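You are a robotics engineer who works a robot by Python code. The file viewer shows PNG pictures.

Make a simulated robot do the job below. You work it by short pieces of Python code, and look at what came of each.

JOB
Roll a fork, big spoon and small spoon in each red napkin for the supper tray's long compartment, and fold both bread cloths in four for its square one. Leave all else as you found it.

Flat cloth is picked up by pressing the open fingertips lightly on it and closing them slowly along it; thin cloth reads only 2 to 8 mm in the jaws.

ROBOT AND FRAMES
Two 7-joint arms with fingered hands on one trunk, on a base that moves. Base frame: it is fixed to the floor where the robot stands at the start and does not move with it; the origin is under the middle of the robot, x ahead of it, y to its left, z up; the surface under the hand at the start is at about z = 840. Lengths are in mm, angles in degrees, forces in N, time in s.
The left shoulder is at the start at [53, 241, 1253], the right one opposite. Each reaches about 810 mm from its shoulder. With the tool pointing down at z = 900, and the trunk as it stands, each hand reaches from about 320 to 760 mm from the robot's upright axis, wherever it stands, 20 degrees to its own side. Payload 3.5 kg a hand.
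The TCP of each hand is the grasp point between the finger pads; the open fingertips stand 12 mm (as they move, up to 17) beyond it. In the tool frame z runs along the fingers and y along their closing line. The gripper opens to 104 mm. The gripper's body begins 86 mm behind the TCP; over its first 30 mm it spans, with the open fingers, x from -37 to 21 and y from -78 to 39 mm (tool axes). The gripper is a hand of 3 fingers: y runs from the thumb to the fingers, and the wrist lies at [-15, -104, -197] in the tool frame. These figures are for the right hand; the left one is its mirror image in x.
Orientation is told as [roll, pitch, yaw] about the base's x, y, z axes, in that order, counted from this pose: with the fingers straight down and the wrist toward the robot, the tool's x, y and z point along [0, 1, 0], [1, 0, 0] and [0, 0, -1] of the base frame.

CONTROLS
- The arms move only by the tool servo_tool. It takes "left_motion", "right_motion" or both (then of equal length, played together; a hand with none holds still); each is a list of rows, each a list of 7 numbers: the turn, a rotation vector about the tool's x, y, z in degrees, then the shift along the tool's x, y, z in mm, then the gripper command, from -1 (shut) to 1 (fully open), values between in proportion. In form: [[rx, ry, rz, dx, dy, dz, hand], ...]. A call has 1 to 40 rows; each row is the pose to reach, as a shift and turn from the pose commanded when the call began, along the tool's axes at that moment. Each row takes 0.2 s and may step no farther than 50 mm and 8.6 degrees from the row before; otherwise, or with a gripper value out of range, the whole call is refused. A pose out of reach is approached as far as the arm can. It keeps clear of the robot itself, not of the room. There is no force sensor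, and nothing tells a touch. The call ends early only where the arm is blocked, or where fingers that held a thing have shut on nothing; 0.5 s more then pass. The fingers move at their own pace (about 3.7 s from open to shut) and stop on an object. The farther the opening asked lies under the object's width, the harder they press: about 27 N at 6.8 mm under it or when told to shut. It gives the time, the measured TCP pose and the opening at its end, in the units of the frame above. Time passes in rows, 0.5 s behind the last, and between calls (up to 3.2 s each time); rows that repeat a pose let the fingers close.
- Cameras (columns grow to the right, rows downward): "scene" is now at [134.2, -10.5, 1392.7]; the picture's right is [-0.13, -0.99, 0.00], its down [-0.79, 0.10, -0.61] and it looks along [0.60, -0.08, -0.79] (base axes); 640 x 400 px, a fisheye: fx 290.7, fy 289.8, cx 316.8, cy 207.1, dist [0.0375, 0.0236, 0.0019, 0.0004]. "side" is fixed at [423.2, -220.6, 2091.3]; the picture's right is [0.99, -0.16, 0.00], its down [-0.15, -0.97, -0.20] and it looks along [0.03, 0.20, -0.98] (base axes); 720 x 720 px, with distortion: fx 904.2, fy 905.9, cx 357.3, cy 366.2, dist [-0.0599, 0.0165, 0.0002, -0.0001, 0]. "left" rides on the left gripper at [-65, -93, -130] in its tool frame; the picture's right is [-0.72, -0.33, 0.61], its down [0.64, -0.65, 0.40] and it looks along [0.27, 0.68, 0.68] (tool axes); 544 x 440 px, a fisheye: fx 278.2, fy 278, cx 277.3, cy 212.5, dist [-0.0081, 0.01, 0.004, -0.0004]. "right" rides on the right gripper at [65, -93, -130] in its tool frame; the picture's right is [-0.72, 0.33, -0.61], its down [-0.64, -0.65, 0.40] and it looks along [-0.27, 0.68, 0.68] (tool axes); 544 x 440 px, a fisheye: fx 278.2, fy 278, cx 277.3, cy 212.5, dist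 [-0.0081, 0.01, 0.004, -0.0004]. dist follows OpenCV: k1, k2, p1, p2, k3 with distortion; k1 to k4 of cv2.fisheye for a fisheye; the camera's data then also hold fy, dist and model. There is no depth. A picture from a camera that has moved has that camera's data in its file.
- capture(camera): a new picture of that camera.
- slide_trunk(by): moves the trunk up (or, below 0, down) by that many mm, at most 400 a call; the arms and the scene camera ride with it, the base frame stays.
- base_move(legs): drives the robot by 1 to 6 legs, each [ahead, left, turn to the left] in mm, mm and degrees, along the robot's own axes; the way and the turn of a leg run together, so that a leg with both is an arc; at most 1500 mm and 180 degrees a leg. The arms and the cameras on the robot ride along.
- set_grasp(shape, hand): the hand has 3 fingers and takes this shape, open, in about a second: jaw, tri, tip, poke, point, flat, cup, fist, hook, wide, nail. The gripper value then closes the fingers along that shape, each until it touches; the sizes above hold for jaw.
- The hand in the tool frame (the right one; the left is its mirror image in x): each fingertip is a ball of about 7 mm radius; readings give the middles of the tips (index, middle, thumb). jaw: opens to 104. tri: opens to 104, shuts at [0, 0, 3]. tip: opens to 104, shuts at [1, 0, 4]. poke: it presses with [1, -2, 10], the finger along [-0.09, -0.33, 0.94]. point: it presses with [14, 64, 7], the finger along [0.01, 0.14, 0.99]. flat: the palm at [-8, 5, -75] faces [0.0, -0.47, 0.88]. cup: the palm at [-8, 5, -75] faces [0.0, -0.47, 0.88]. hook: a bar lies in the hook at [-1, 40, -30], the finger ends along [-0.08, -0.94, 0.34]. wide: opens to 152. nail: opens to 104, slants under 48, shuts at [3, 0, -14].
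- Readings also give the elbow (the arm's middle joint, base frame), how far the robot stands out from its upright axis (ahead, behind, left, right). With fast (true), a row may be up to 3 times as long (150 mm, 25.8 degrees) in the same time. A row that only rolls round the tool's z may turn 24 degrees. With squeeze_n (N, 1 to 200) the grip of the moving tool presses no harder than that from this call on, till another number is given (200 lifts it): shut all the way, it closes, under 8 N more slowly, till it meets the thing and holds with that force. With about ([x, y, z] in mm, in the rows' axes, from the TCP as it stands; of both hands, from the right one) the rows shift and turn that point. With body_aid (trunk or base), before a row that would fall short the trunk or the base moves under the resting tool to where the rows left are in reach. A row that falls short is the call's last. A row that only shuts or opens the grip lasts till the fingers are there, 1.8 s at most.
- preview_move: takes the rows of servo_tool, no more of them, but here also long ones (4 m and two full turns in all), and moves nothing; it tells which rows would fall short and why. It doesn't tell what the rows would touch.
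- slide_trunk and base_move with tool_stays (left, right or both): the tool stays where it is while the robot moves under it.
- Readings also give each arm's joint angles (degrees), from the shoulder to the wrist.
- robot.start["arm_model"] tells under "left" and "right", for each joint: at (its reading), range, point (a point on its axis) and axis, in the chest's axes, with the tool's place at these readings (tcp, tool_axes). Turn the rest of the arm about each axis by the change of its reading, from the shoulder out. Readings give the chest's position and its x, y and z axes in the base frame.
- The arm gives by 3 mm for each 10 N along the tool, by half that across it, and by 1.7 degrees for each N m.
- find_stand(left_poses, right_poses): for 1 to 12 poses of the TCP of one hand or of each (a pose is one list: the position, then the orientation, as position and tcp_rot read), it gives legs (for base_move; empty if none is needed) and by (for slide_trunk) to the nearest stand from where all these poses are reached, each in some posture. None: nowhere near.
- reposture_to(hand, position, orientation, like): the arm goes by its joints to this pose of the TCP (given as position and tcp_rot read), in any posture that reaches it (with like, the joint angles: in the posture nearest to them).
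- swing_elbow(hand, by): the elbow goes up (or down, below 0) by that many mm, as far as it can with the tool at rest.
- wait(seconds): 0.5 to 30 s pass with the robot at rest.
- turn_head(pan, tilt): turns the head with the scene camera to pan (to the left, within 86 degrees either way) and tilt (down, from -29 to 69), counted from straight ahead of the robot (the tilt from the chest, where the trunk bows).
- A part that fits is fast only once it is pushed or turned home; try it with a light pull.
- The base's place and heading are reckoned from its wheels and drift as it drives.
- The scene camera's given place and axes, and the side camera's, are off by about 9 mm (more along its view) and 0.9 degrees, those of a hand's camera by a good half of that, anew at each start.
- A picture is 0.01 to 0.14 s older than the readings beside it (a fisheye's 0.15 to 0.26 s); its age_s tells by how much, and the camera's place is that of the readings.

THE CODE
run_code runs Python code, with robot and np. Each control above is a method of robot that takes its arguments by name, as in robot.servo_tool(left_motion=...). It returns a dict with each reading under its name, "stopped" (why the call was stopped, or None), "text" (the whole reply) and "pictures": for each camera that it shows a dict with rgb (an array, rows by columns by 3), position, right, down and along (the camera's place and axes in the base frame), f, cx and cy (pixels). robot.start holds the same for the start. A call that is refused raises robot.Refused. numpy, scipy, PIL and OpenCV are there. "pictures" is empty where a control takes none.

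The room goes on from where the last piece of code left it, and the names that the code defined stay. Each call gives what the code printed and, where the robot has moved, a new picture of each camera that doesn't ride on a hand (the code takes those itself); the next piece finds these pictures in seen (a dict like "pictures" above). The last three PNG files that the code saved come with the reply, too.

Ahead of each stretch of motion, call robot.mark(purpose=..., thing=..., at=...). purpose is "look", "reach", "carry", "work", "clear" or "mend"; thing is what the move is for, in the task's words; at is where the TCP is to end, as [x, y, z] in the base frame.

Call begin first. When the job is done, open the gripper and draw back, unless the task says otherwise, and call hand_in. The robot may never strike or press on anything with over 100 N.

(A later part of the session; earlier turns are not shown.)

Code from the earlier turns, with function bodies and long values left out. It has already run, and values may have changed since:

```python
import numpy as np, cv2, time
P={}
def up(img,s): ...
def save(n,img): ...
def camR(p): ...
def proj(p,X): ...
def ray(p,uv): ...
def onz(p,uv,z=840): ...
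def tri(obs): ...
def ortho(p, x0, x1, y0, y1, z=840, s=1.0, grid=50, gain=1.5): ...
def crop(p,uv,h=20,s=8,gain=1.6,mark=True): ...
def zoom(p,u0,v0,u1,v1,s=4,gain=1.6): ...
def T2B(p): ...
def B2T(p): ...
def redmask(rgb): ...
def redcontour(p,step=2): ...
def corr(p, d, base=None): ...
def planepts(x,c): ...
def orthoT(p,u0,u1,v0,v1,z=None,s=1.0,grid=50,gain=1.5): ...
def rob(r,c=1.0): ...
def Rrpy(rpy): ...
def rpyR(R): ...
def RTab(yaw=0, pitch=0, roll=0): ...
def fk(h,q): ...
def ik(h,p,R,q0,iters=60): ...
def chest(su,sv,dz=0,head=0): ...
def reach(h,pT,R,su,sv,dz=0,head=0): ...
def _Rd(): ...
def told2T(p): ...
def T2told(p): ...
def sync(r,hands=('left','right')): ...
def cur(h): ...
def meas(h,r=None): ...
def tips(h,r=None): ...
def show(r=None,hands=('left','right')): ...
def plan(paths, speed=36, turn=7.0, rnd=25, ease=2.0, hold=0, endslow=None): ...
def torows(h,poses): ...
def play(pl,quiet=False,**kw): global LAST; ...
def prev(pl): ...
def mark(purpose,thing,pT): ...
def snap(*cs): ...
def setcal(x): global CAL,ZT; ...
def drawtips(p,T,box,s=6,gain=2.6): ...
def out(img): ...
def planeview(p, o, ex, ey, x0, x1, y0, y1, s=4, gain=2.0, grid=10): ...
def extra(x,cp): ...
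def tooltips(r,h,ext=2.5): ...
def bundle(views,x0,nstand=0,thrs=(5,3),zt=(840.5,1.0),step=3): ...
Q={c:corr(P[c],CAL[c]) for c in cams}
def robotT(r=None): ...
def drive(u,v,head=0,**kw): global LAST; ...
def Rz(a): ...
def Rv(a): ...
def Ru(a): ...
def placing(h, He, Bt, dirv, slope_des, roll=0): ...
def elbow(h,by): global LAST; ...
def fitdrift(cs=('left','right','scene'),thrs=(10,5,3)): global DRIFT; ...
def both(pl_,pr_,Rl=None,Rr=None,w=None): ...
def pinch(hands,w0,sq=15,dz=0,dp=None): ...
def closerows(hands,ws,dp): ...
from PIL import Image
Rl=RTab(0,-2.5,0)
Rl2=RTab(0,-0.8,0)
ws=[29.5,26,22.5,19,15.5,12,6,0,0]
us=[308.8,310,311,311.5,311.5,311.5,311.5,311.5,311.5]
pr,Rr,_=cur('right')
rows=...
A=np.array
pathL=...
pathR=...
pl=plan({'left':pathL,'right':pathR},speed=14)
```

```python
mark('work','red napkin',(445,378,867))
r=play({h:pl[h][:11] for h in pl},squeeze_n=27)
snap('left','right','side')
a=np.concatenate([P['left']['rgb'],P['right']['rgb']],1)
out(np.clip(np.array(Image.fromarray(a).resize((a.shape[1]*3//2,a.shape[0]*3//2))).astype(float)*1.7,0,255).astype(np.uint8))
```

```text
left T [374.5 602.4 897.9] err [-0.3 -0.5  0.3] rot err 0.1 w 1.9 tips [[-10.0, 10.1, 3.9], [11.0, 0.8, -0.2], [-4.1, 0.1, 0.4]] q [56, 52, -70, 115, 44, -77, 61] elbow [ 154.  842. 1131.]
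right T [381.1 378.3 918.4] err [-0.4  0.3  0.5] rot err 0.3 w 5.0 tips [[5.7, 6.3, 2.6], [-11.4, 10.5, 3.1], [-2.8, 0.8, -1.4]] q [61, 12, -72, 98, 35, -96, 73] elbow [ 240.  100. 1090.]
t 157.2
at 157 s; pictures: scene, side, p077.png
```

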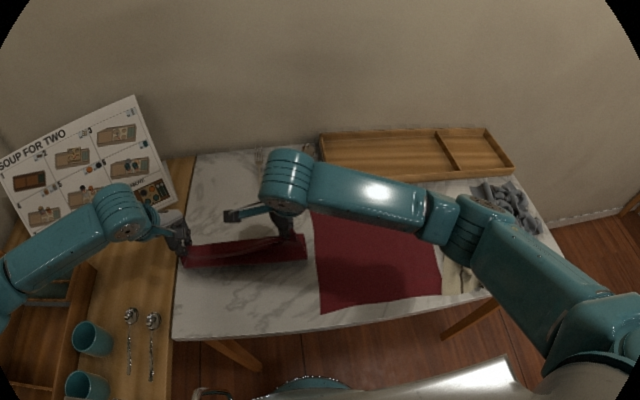

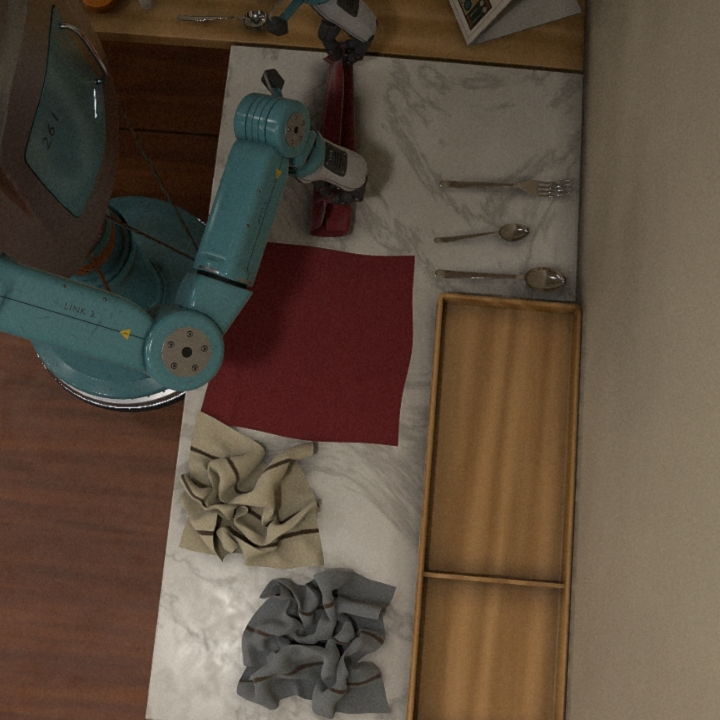

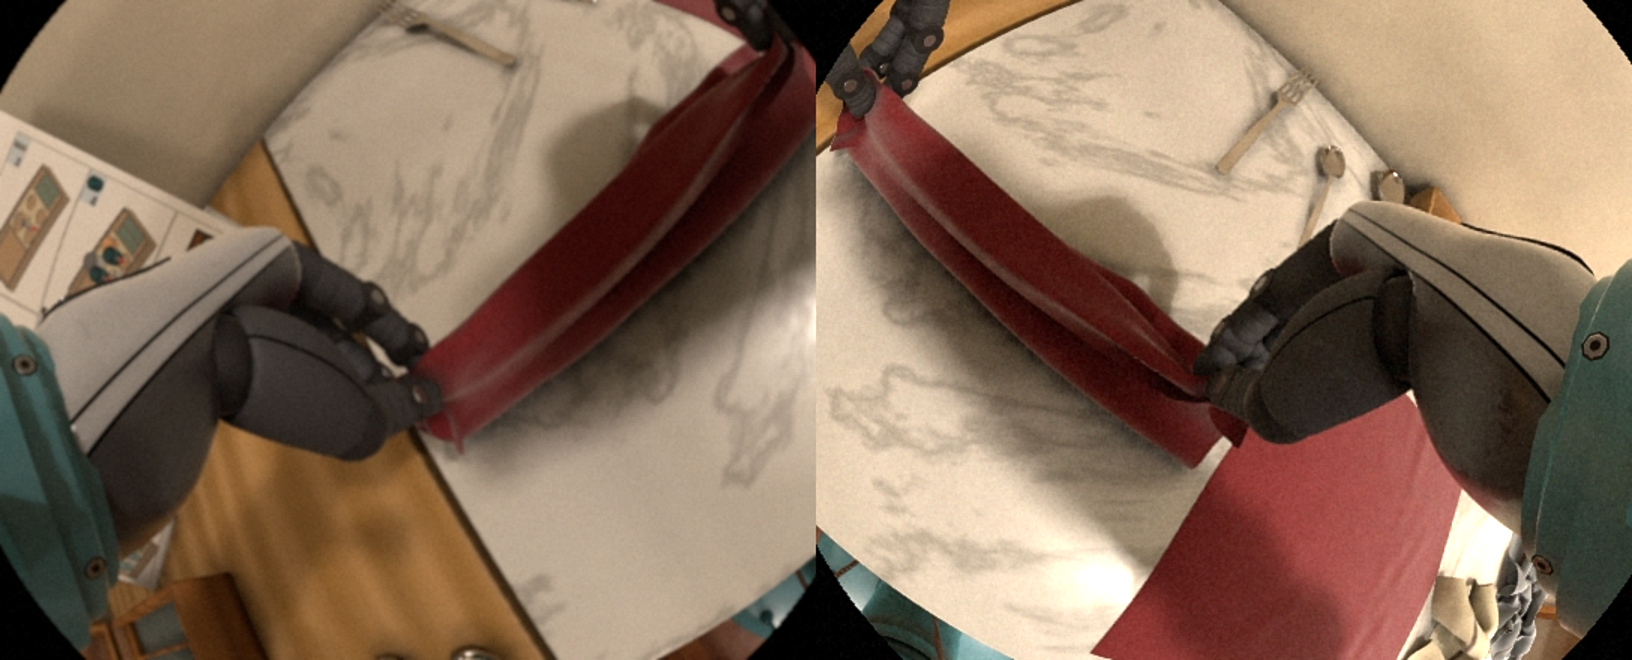

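```python
r=play({h:pl[h][11:] for h in pl},squeeze_n=27)
def both(g=1.7):
    a=np.concatenate([P['left']['rgb'],P['right']['rgb']],1)
    out(np.clip(np.array(Image.fromarray(a).resize((a.shape[1]*3//2,a.shape[0]*3//2))).astype(float)*g,0,255).astype(np.uint8))
snap('left','right','side','scene')
both()
out(orthoT(Q['scene'],300,520,300,660,z=850,s=3,grid=20,gain=1.8))
```

```text
left T [414.8 600.5 866.4] err [-0.2 -0.5  0.4] rot err 0.3 w 1.9 tips [[-10.0, 10.1, 3.9], [11.0, 0.8, -0.2], [-4.1, 1.4, 0.0]] q [59, 43, -70, 95, 52, -76, 50] elbow [ 187.  805. 1119.]
right T [444.9 378.1 867.6] err [-0.1  0.1  0.6] rot err 0.3 w 5.0 tips [[5.7, 6.3, 2.6], [-10.2, 10.7, 3.6], [-2.8, 0.8, -1.4]] q [63, 4, -69, 67, 41, -83, 57] elbow [ 248.  144. 1098.]
t 162.5
at 163 s; pictures: scene, side, p078.png, p079.png
```

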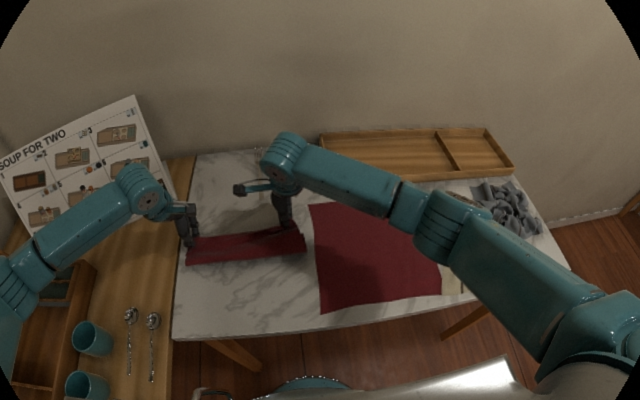

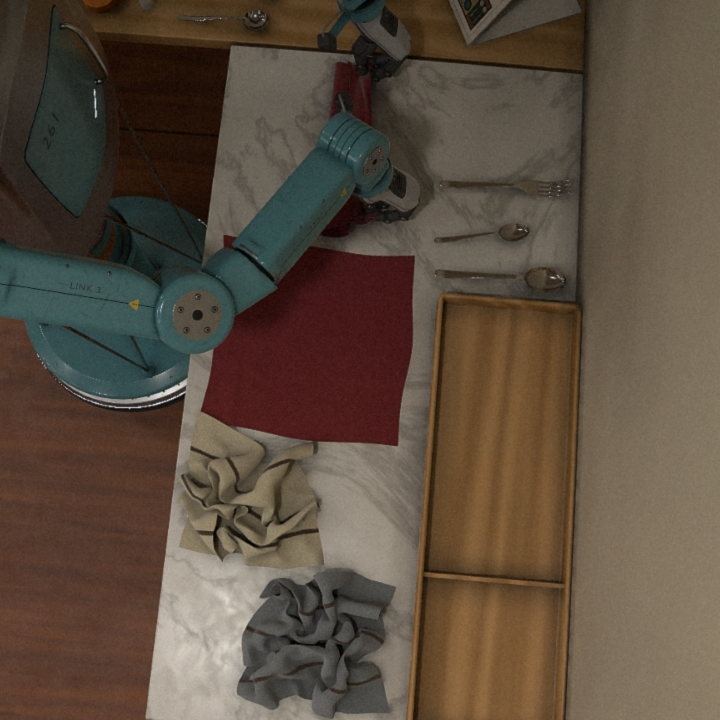

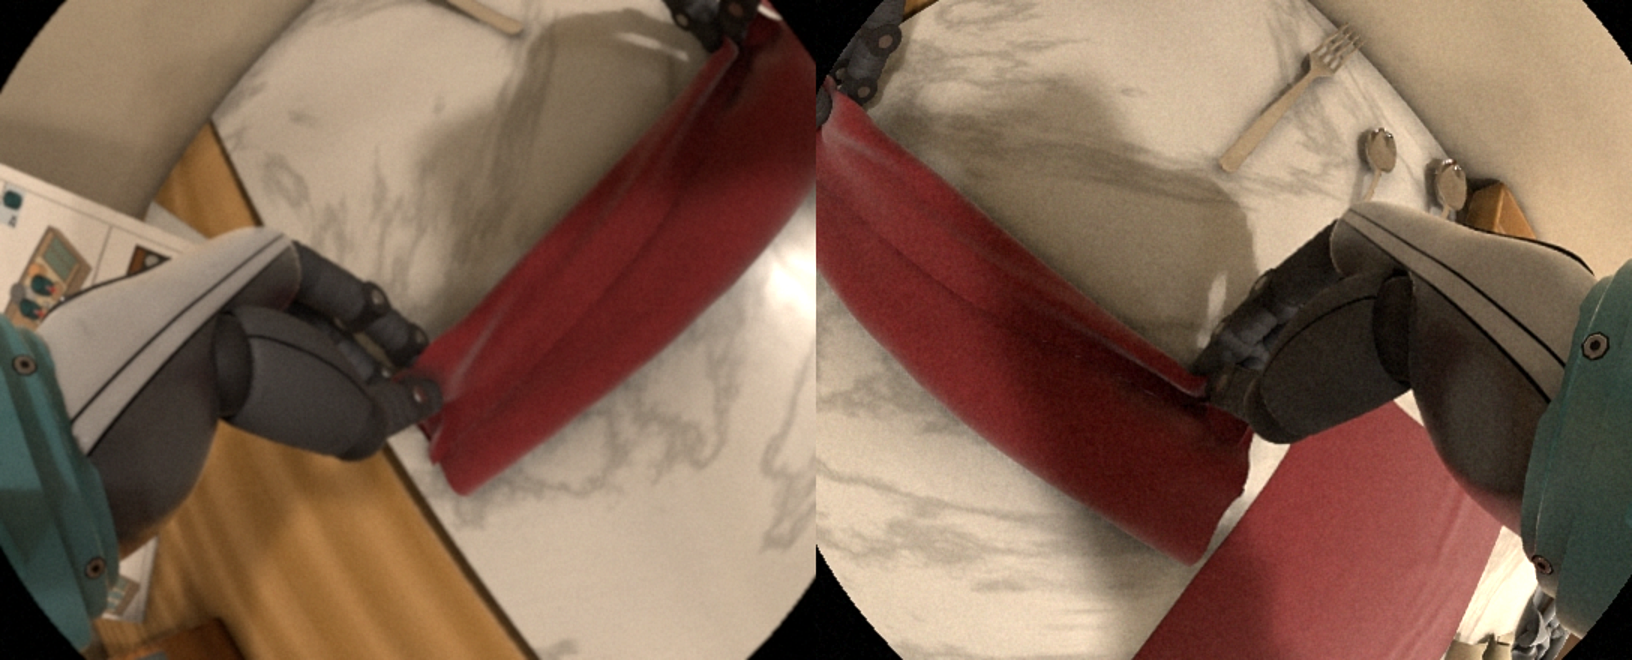

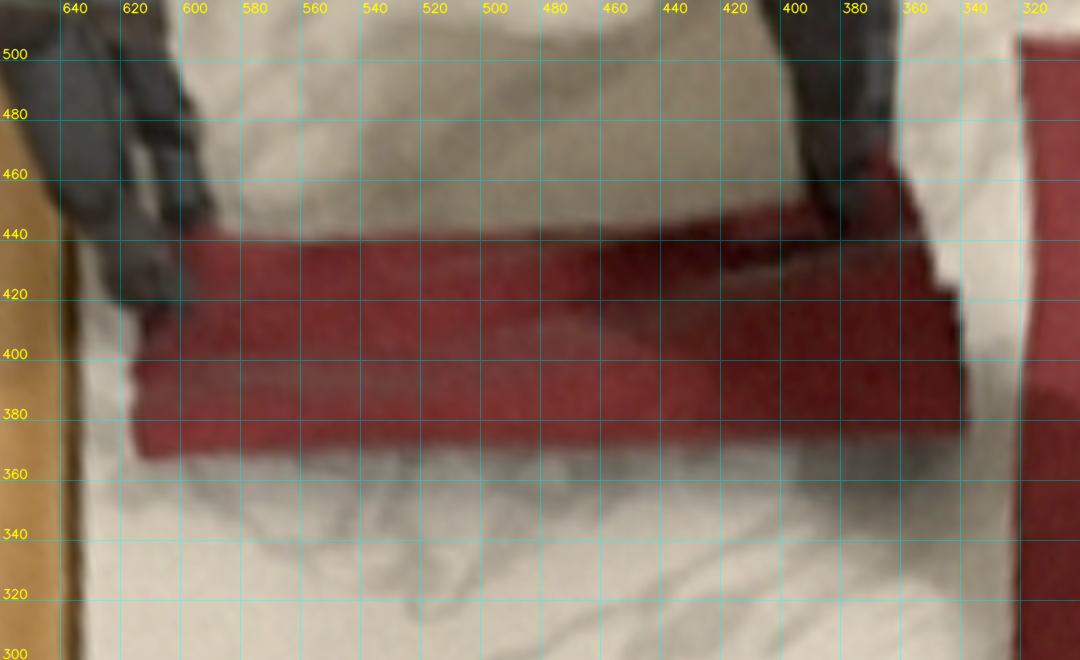

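```python
mark('clear','red napkin',(398,455,915))
R22=RTab(0,22,0)
rowsL=[(A([418,601,861.]),R22,0),(A([420,601,859.]),R22,0),(A([421,601,859.]),R22,14),(A([424,601,861.]),R22,20),(A([431,601,865.]),R22,25)]
rowsR=[(A([447,378,862.]),R22,0),(A([448,378,859.]),R22,0),(A([449,378,859.]),R22,14),(A([452,378,861.]),R22,20),(A([459,378,865.]),R22,25)]
r=play({'left':rowsL,'right':rowsR},squeeze_n=27)
pl=plan({'left':[(A([438,600,885.]),RTab(-2,18,0),34),(A([425,595,910.]),RTab(-6,8,0),52),(A([392,588,915.]),RTab(-10,0,0),68)],
         'right':[(A([466,382,885.]),RTab(2,18,0),34),(A([445,410,912.]),RTab(6,8,0),52),(A([398,450,915.]),RTab(10,0,0),68)]},speed=22)
prev(pl)
r=play(pl)
snap('left','right','side','scene')
both()
out(np.concatenate([orthoT(Q['scene'],340,500,320,640,z=850,s=3.5,grid=20,gain=1.8),orthoT(Q['side'],340,500,320,640,z=850,s=3.5,grid=20,gain=1.8)],0))
```

```text
left T [431.2 600.7 865.4] err [ 0.2 -0.3  0.4] rot err 0.3 w 22.3 tips [[-6.4, 18.7, 4.1], [11.4, 20.1, 4.3], [0.2, -20.5, 2.8]] q [60, 41, -70, 90, 53, -76, 47] elbow [ 195.  796. 1119.]
right T [458.6 378.1 864.9] err [-0.4  0.1 -0.1] rot err 0.2 w 23.9 tips [[6.3, 19.3, 4.0], [-11.1, 18.4, 4.4], [-0.5, -19.6, 3.4]] q [64, 2, -69, 62, 41, -81, 54] elbow [ 250.  153. 1103.]
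t 164.9
10 rows: every row is in reach
left fingertips at the last pose, as now bent (base frame): [[544.0, 461.0, 911.0], [552.0, 476.0, 911.0], [510.0, 483.0, 912.0]]
right fingertips at the last pose, as now bent (base frame): [[520.0, 344.0, 911.0], [518.0, 327.0, 911.0], [480.0, 341.0, 912.0]]
left T [391.5 587.5 914.9] err [-0.5 -0.5 -0.1] rot err 0.1 w 69.8 tips [[-6.1, 41.2, 3.9], [10.9, 40.6, 4.2], [-0.5, -41.3, 2.8]] q [53, 56, -70, 121, 32, -67, 59] elbow [ 136.  854. 1132.]
right T [397.5 450.4 915.2] err [-0.5  0.4  0.2] rot err 0.2 w 67.3 tips [[5.8, 41.4, 4.0], [-10.7, 41.4, 3.8], [0.5, -42.3, 3.2]] q [61, 4, -79, 93, 20, -87, 71] elbow [ 240.  145. 1086.]
t 167.4
at 167 s; pictures: scene, side, p080.png, p081.png
```

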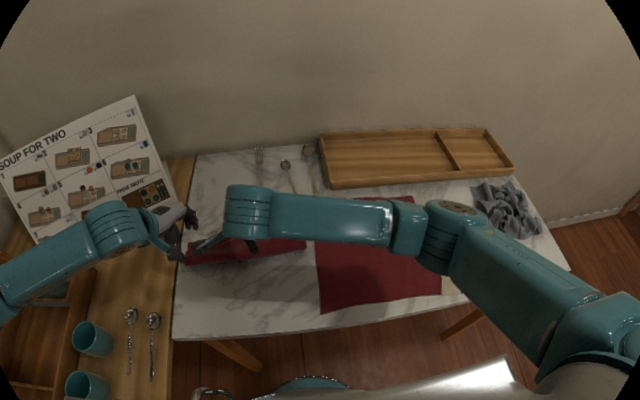

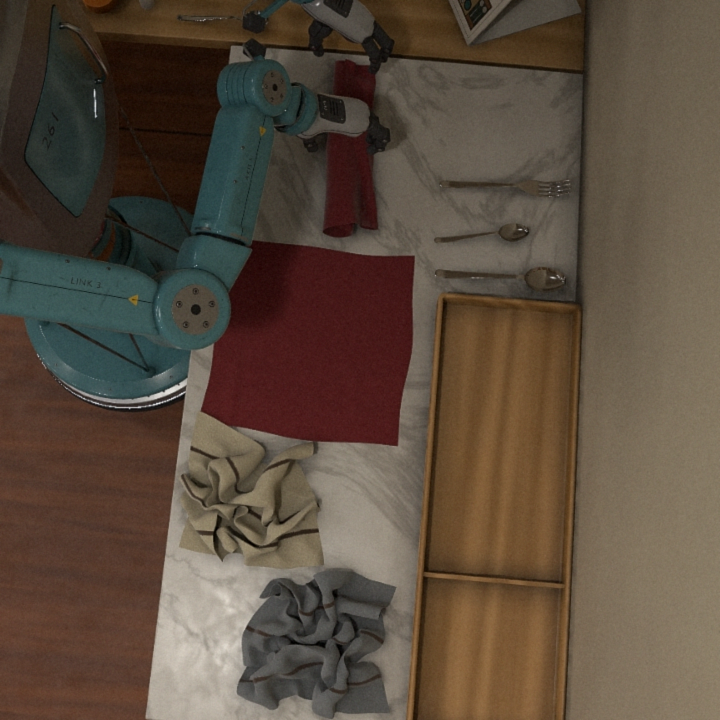

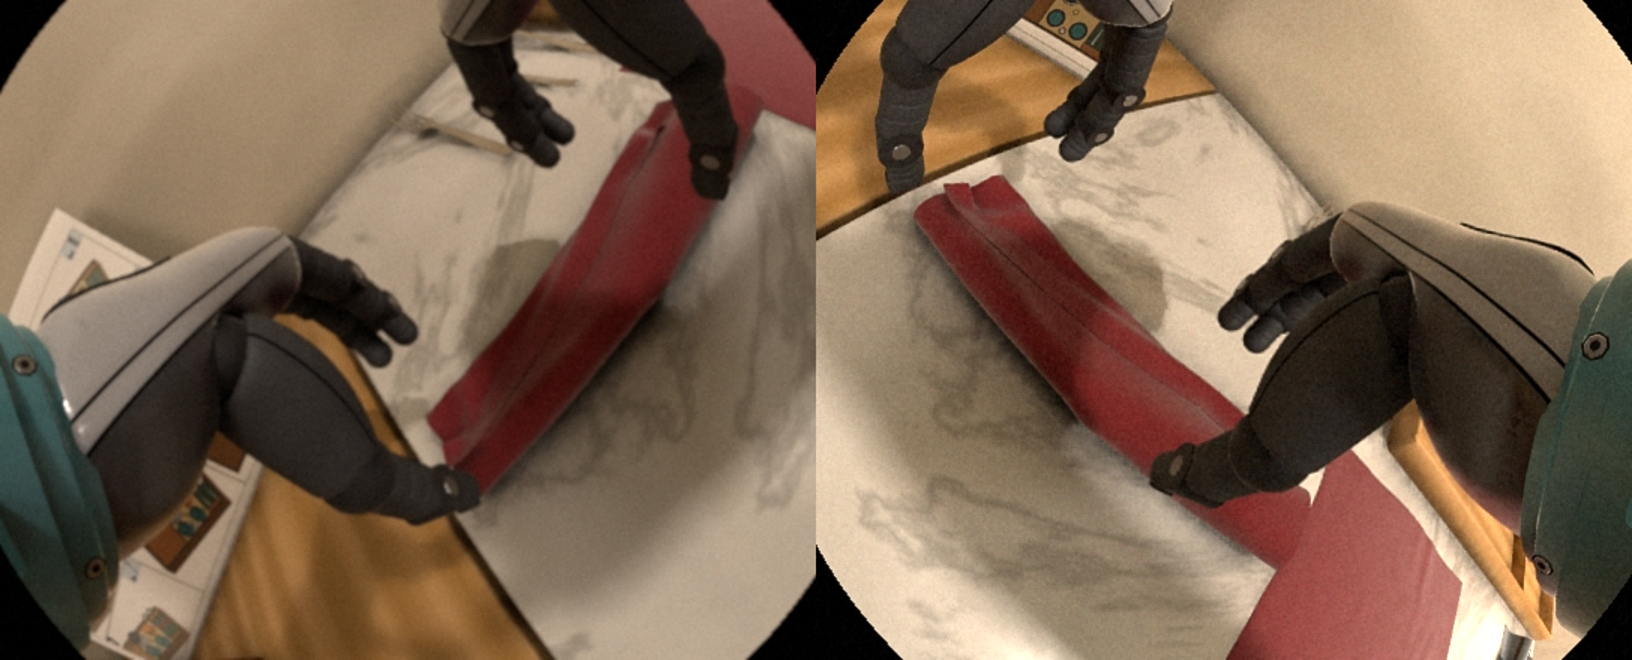

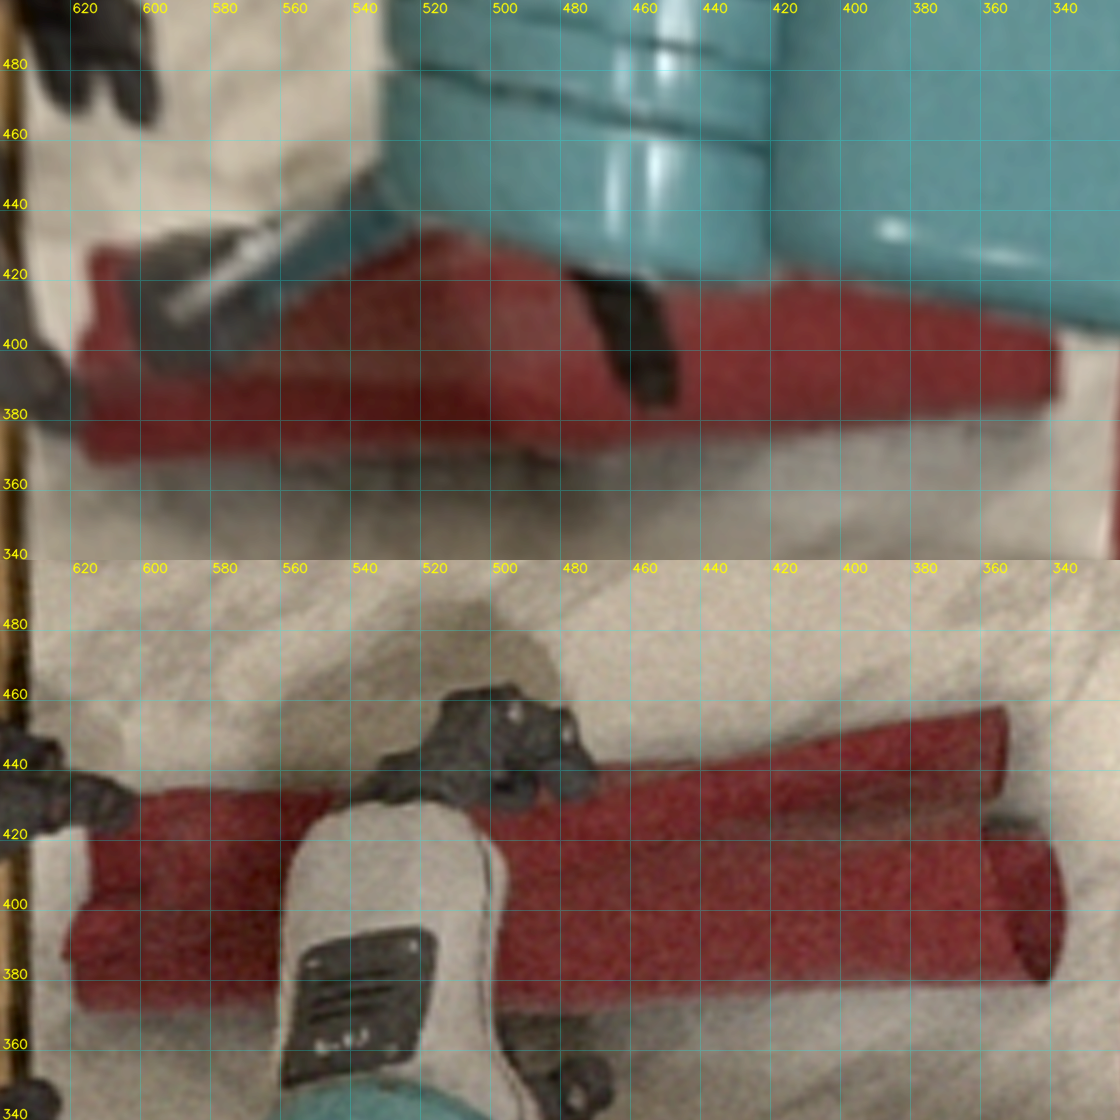

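```python
out(np.concatenate([orthoT(Q['left'],350,480,330,640,z=848,s=4,grid=20,gain=2.4),orthoT(Q['right'],350,480,330,640,z=848,s=4,grid=20,gain=2.0)],0))
out(np.concatenate([zoom(Q['left'],270,50,520,350,s=3.4,gain=2.6),zoom(Q['right'],50,100,350,400,s=3.4,gain=2.0)],1))
```

```text
at 167 s; pictures: p082.png, p083.png
```

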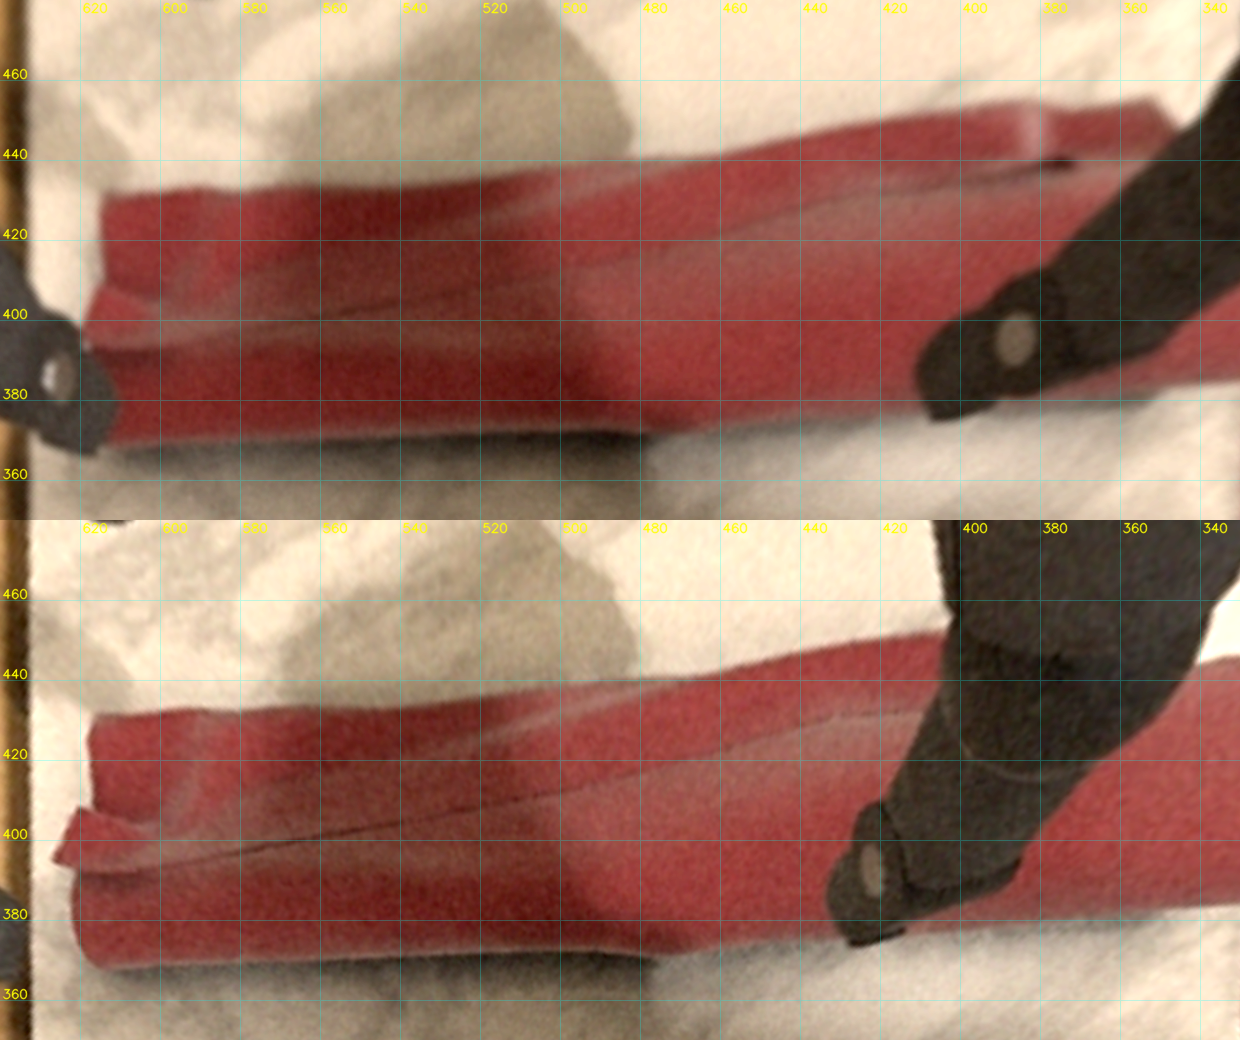

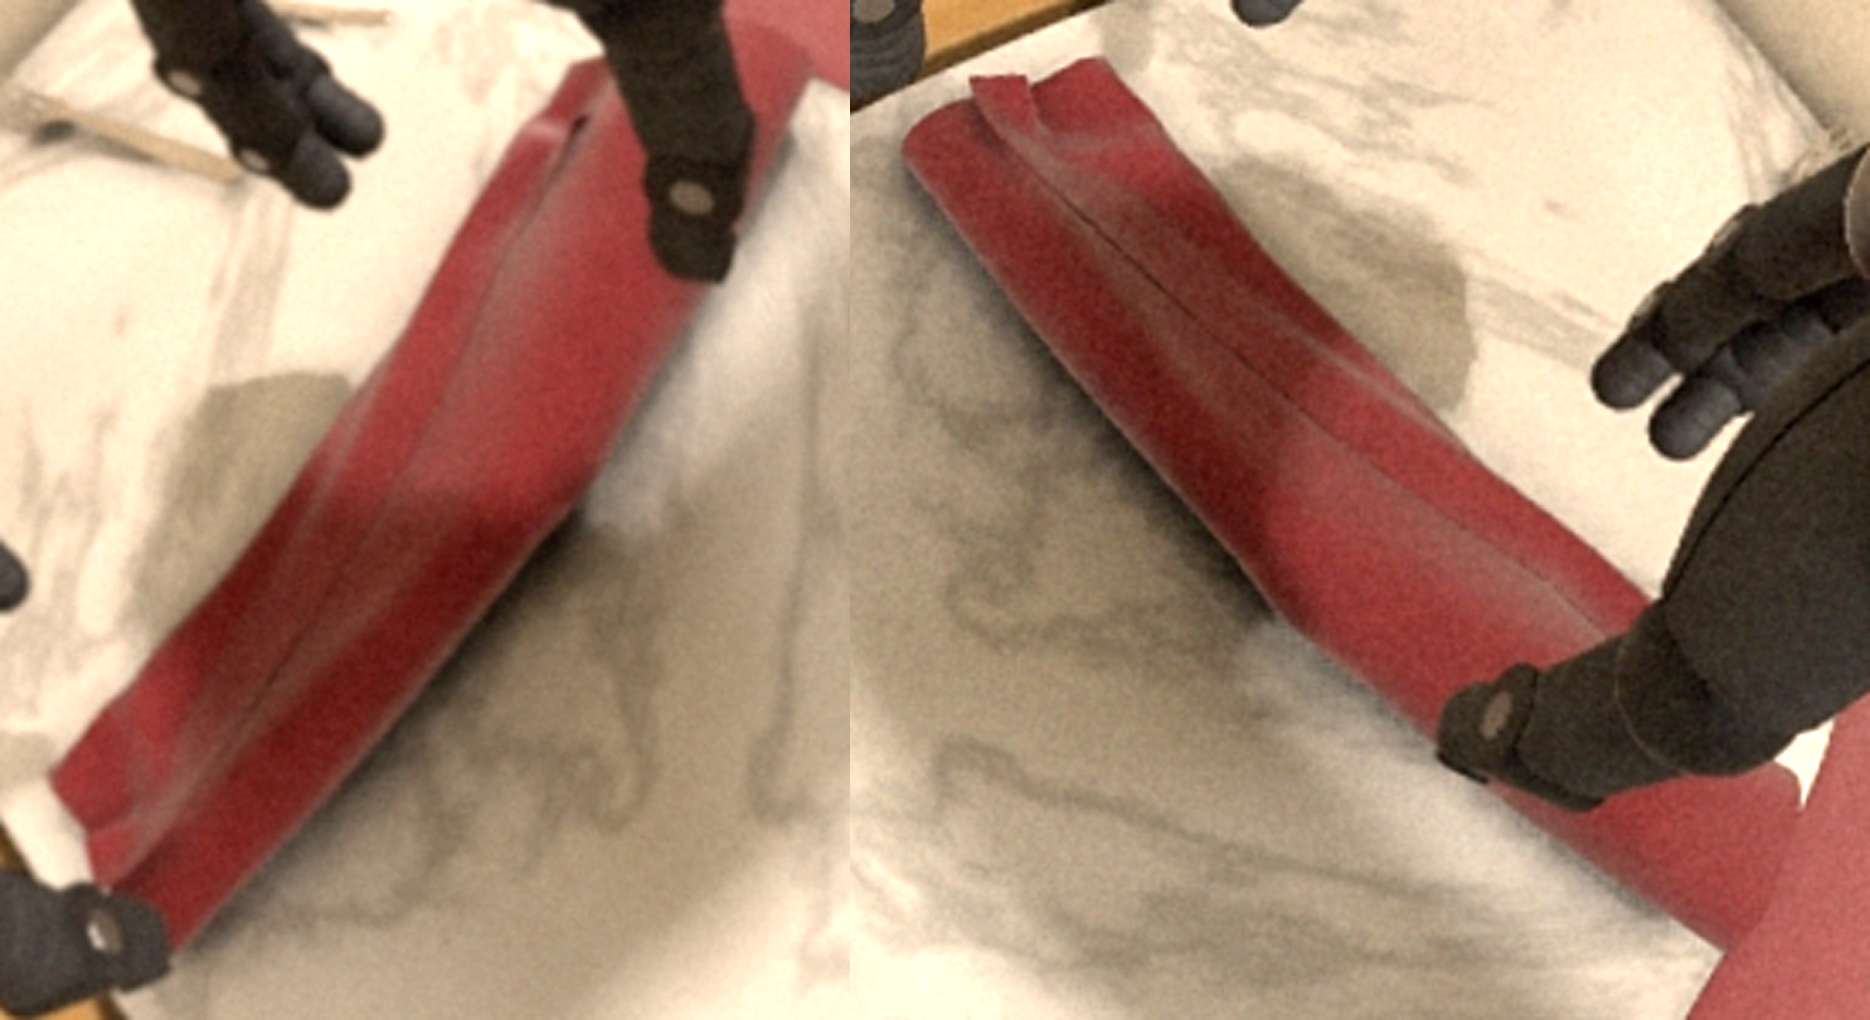

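```python
cT,sT=np.cos(np.radians(-14.5)),np.sin(np.radians(-14.5))
M_BT=np.array([[cT,sT,0],[-sT,cT,0],[0,0,1.]])  # base vec -> T vec
def tcp_for(R,tool_pt,pT): return np.array(pT,float)-M_BT@R@np.array(tool_pt,float)
print(np.round(M_BT@RTab(0,0,0),3))
RL=RTab(-10,-9,0); RR=RTab(10,-9,0)
th=(0,-28,2.7)
def TL(u,v,z): return tcp_for(RL,th,(u,v,z))
def TR(u,v,z): return tcp_for(RR,th,(u,v,z))
mark('work','red napkin',TL(440,603,850.5))
pl=plan({'left':[(TL(398,602,885),RL,41),(TL(401,603,866),RL,41)],'right':[(TR(428,450,888),RR,41),(TR(433,450,866),RR,41)]},speed=20)
rl=[(402,603,860),(403,603,856),(407,603,853.3),(412,603,851.5),(418,603,850.7),(424,603,850.5),(430,603,850.5),(436,603,850.5)]
rr=[(434,450,860),(434,450,855),(435,450,852),(437,450,850.7),(440,450,850.5),(444,450,850.5),(448,450,850.5),(452,450,850.5)]
pl['left']+=[(TL(*p),RL,41) for p in rl]; pl['right']+=[(TR(*p),RR,41) for p in rr]
prev(pl)
r=play(pl)
print(tips('left'),tips('right'))
snap('left','right')
out(np.concatenate([orthoT(Q['left'],350,490,330,640,z=846,s=4,grid=20,gain=2.4),orthoT(Q['right'],350,490,330,640,z=846,s=4,grid=20,gain=2.0)],0))
both()
```

```text
[[-0.  1.  0.]
 [ 1. -0.  0.]
 [ 0.  0. -1.]]
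16 rows: every row is in reach
left fingertips at the last pose, as now bent (base frame): [[635.0, 443.0, 860.0], [642.0, 459.0, 860.0], [563.0, 483.0, 848.0]]
right fingertips at the last pose, as now bent (base frame): [[621.0, 326.0, 860.0], [620.0, 309.0, 860.0], [539.0, 327.0, 848.0]]
left T [462.5 598.  857.7] err [-0.3 -0.1  0.2] rot err 0.3 w 41.9 tips [[-6.3, 27.5, 3.2], [10.7, 27.7, 4.4], [-0.3, -29.4, 2.9]] q [50, 49, -71, 103, 19, -50, 59] elbow [ 147.  829. 1103.]
right T [478.2 454.9 857.5] err [-0.6  0.1  0. ] rot err 0.3 w 41.9 tips [[6.1, 27.8, 3.9], [-11.2, 27.9, 2.7], [-0.4, -27.5, 2.8]] q [60, -1, -83, 70, 10, -66, 72] elbow [ 234.  170. 1080.]
t 170.9
[[488.68040057 587.02622235 858.49695394]
 [491.99976468 603.72669984 857.75138456]
 [434.29935196 602.87941787 850.4298761 ]] [[504.83637633 465.68152317 857.85084205]
 [507.65764234 448.64736421 859.46883054]
 [451.95430619 449.86505777 850.44300295]]
at 171 s; pictures: scene, side, p084.png, p085.png
```

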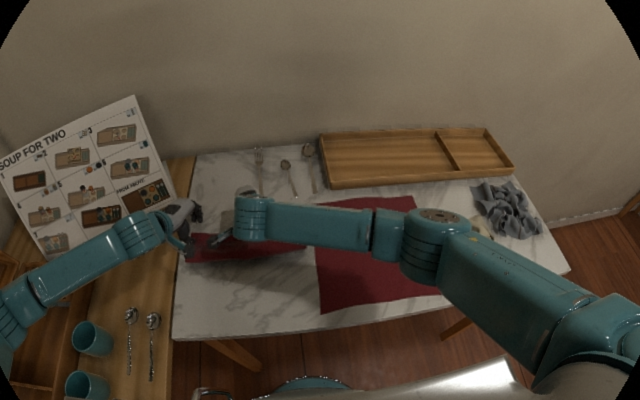

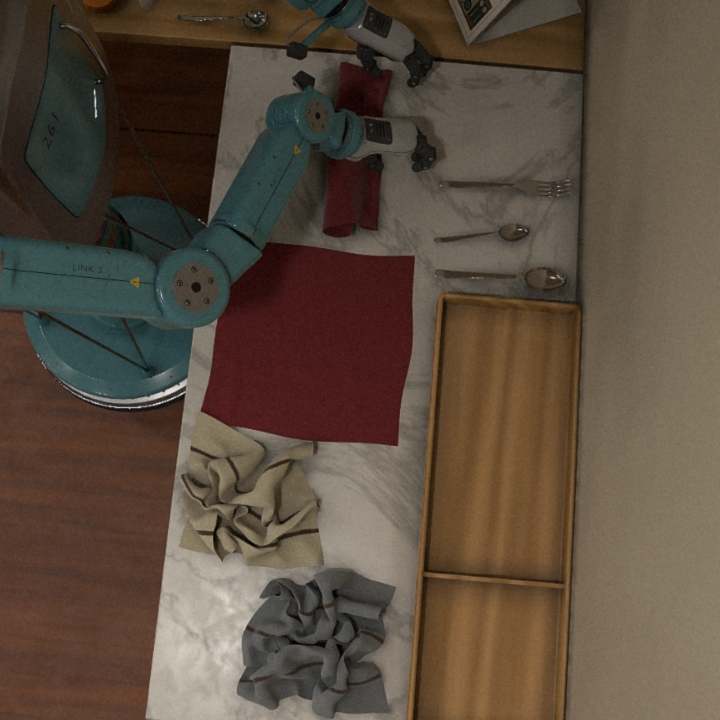

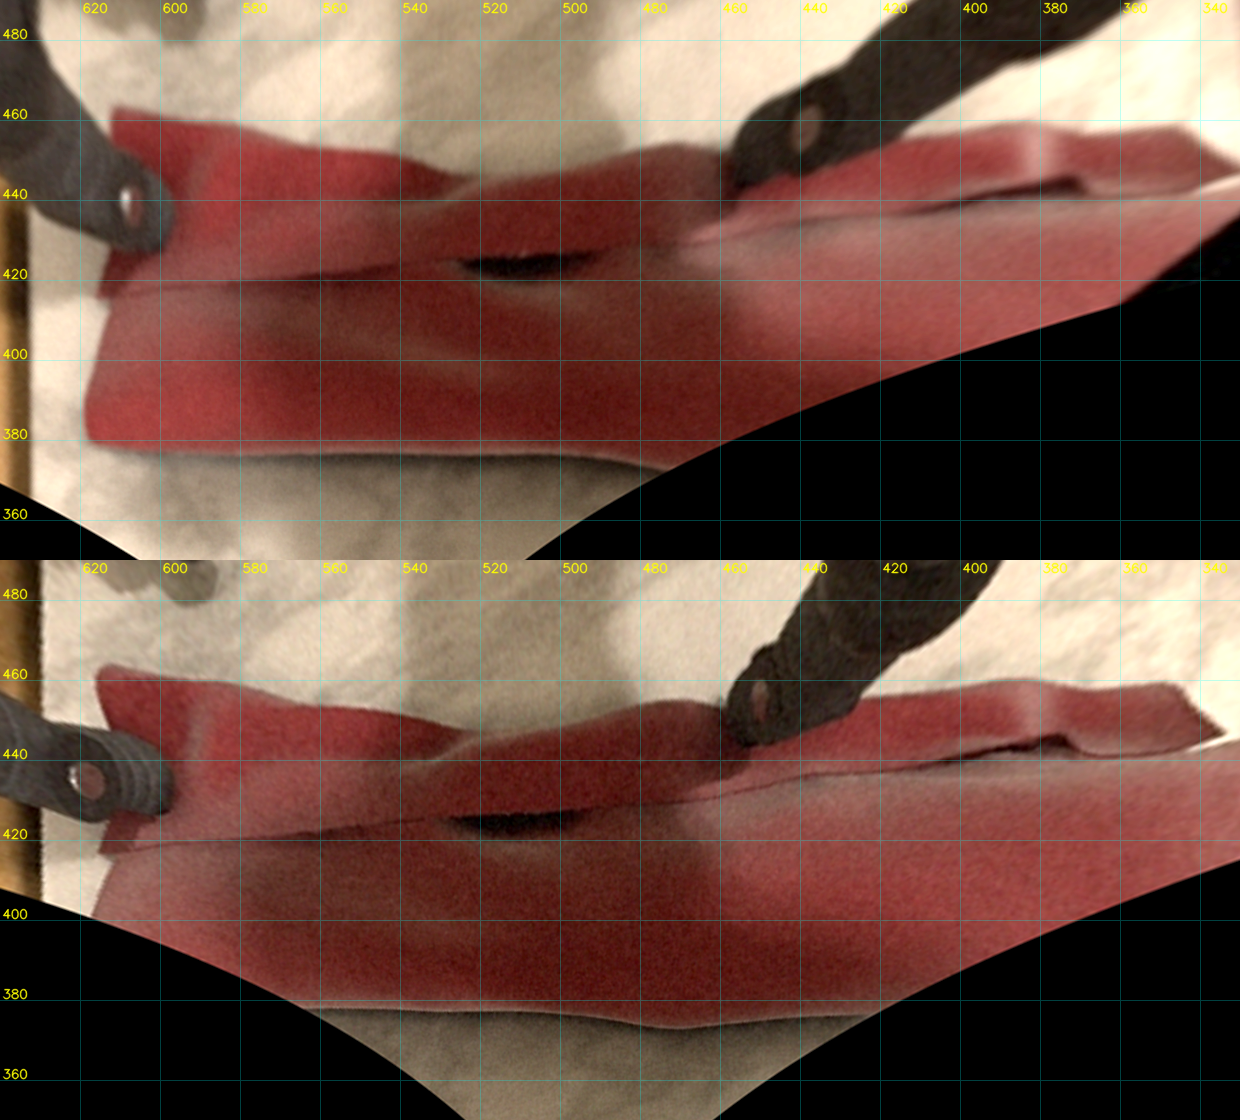

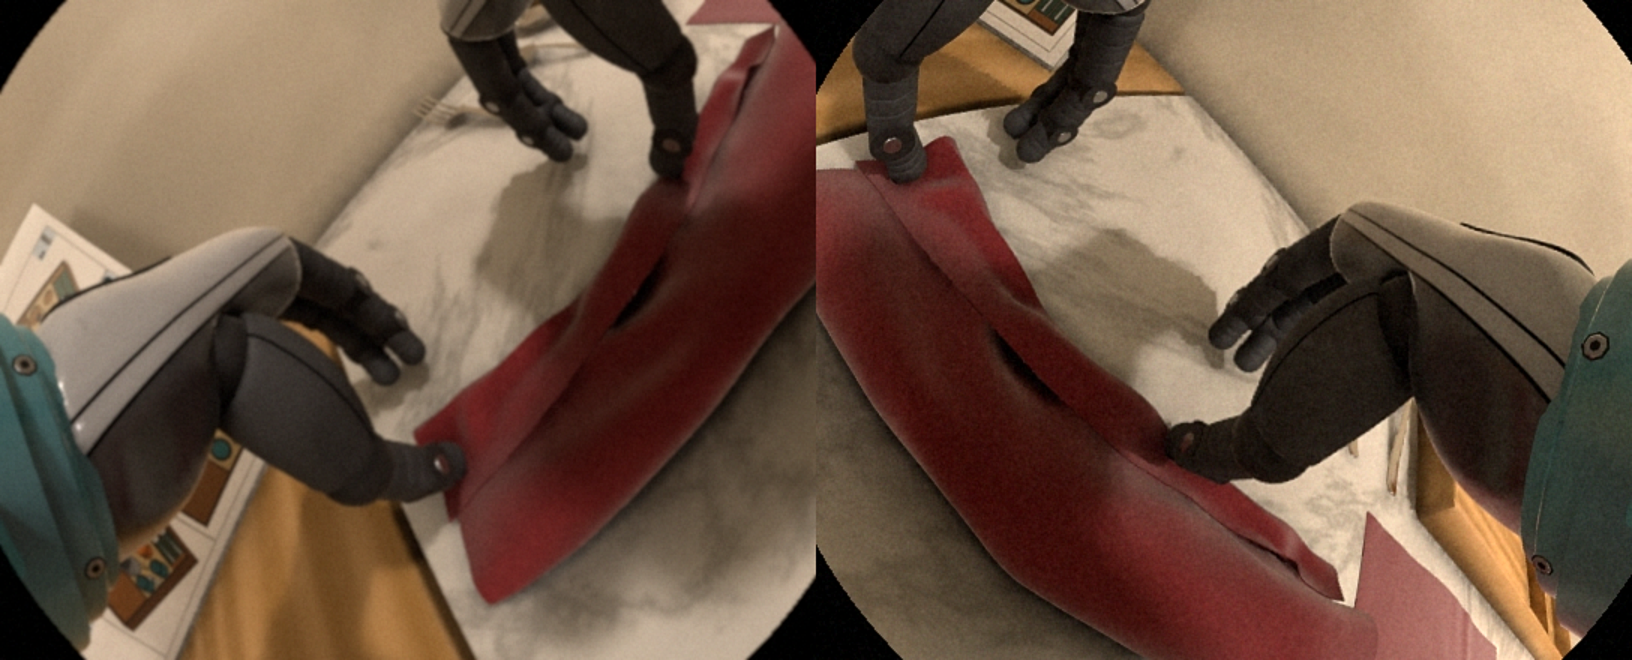

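```python
print(np.round(M_BT@RTab(0,0,7),3))
def camT(h,p,R): return np.array(p)+M_BT@R@np.array([-65 if h=='left' else 65,-93,-130.])
for rs in (7,-7):
    print(rs,camT('left',(392,572,853),RTab(-12,0,rs)),camT('right',(396,464,853),RTab(12,0,-rs)))
```

```text
[[-0.     1.     0.   ]
 [ 0.993  0.     0.122]
 [ 0.122  0.    -0.993]]
7 [287.51801323 512.24296518 976.63903603] [291.51801323 523.75703482 976.63903603]
-7 [287.51801323 543.92899447 987.4229634 ] [291.51801323 492.07100553 987.4229634 ]
at 171 s; pictures: none, as the robot has not moved
```

```python
for su,sv in [(55,100),(55,140),(55,180),(55,210)]:
    for pit in (0,-10,-20):
        o=[]
        for (u,z) in [(645,930),(685,865)]:
            o.append((round(reach('left',(u,165,z),RTab(-12,pit,-7),su,sv)[0]),round(reach('right',(u,57,z),RTab(12,pit,7),su,sv)[0])))
        print(su,sv,pit,o)
print([round(reach('left',p,RTab(-90,0,0),su,sv)[0]) for p in [(652,443,852),(630,369,852),(698,301,856)] for su,sv in [(58,140),(58,180),(58,210)]])
```

```text
55 100 0 [(43, 40), (36, 32)]
55 100 -10 [(46, 43), (39, 36)]
55 100 -20 [(47, 44), (40, 37)]
55 140 0 [(38, 46), (30, 38)]
55 140 -10 [(40, 49), (33, 42)]
55 140 -20 [(41, 47), (35, 43)]
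55 180 0 [(31, 51), (23, 43)]
55 180 -10 [(34, 50), (27, 47)]
55 180 -20 [(35, 45), (28, 48)]
55 210 0 [(27, 53), (17, 47)]
55 210 -10 [(29, 49), (22, 51)]
55 210 -20 [(30, 44), (23, 52)]
[-41, -25, -22, 21, 28, 31, -65, -61, -70]
at 171 s; pictures: none, as the robot has not moved
```

```python
GL=RTab(-12,0,-7); GR=RTab(12,0,7)
mark('reach','napkin roll',(394,464,853))
pl=plan({'left':[(A([458,596,878.]),RTab(-10,-7,-2),41),(A([425,584,892.]),RTab(-11,-3,-5),39),(A([392,573,884.]),GL,37),(A([389.5,572,868.]),GL,37)],
         'right':[(A([472,455,880.]),RTab(10,-7,2),43),(A([435,459,897.]),RTab(11,-3,5),48),(A([396,464,890.]),GR,51),(A([393.5,464,872.]),GR,51)]},speed=18)
pl['left']+=[(A([389.5,572,z]),GL,37) for z in (862,857,854,853.3)]
pl['right']+=[(A([393.5,464,z]),GR,51) for z in (864,858,854,853.2)]
prev(pl)
r=play(pl)
print(tips('left'),tips('right'))
snap('left','right')
out(np.concatenate([orthoT(Q['left'],340,490,330,640,z=846,s=4,grid=20,gain=2.4),orthoT(Q['right'],340,490,330,640,z=846,s=4,grid=20,gain=2.0)],0))
both()
```

```text
13 rows: every row is in reach
left fingertips at the last pose, as now bent (base frame): [[545.0, 441.0, 851.0], [553.0, 456.0, 849.0], [497.0, 472.0, 850.0]]
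right fingertips at the last pose, as now bent (base frame): [[528.0, 359.0, 851.0], [526.0, 342.0, 849.0], [471.0, 356.0, 850.0]]
left T [389.5 571.7 853.9] err [ 0.  -0.3  0.6] rot err 0.3 w 38.1 tips [[-6.0, 26.2, 3.9], [10.4, 26.3, 3.9], [-0.2, -26.8, 2.2]] q [47, 54, -73, 114, 26, -51, 62] elbow [ 126.  849. 1111.]
right T [392.8 463.5 853.1] err [-0.7 -0.5 -0.1] rot err 0.4 w 49.6 tips [[6.1, 32.2, 3.6], [-10.8, 31.8, 3.6], [0.0, -33.1, 2.4]] q [55, 6, -82, 88, 15, -72, 75] elbow [ 220.  134. 1059.]
t 173.8
[[413.94890147 560.12812187 851.45944306]
 [417.39693164 576.04771719 849.54958114]
 [363.24563878 576.69585017 850.99090159]] [[423.09912873 476.41074244 851.18149313]
 [426.17379223 459.90315388 849.22804374]
 [360.43280756 457.08252851 849.73500202]]
at 174 s; pictures: scene, side, p086.png, p087.png
```

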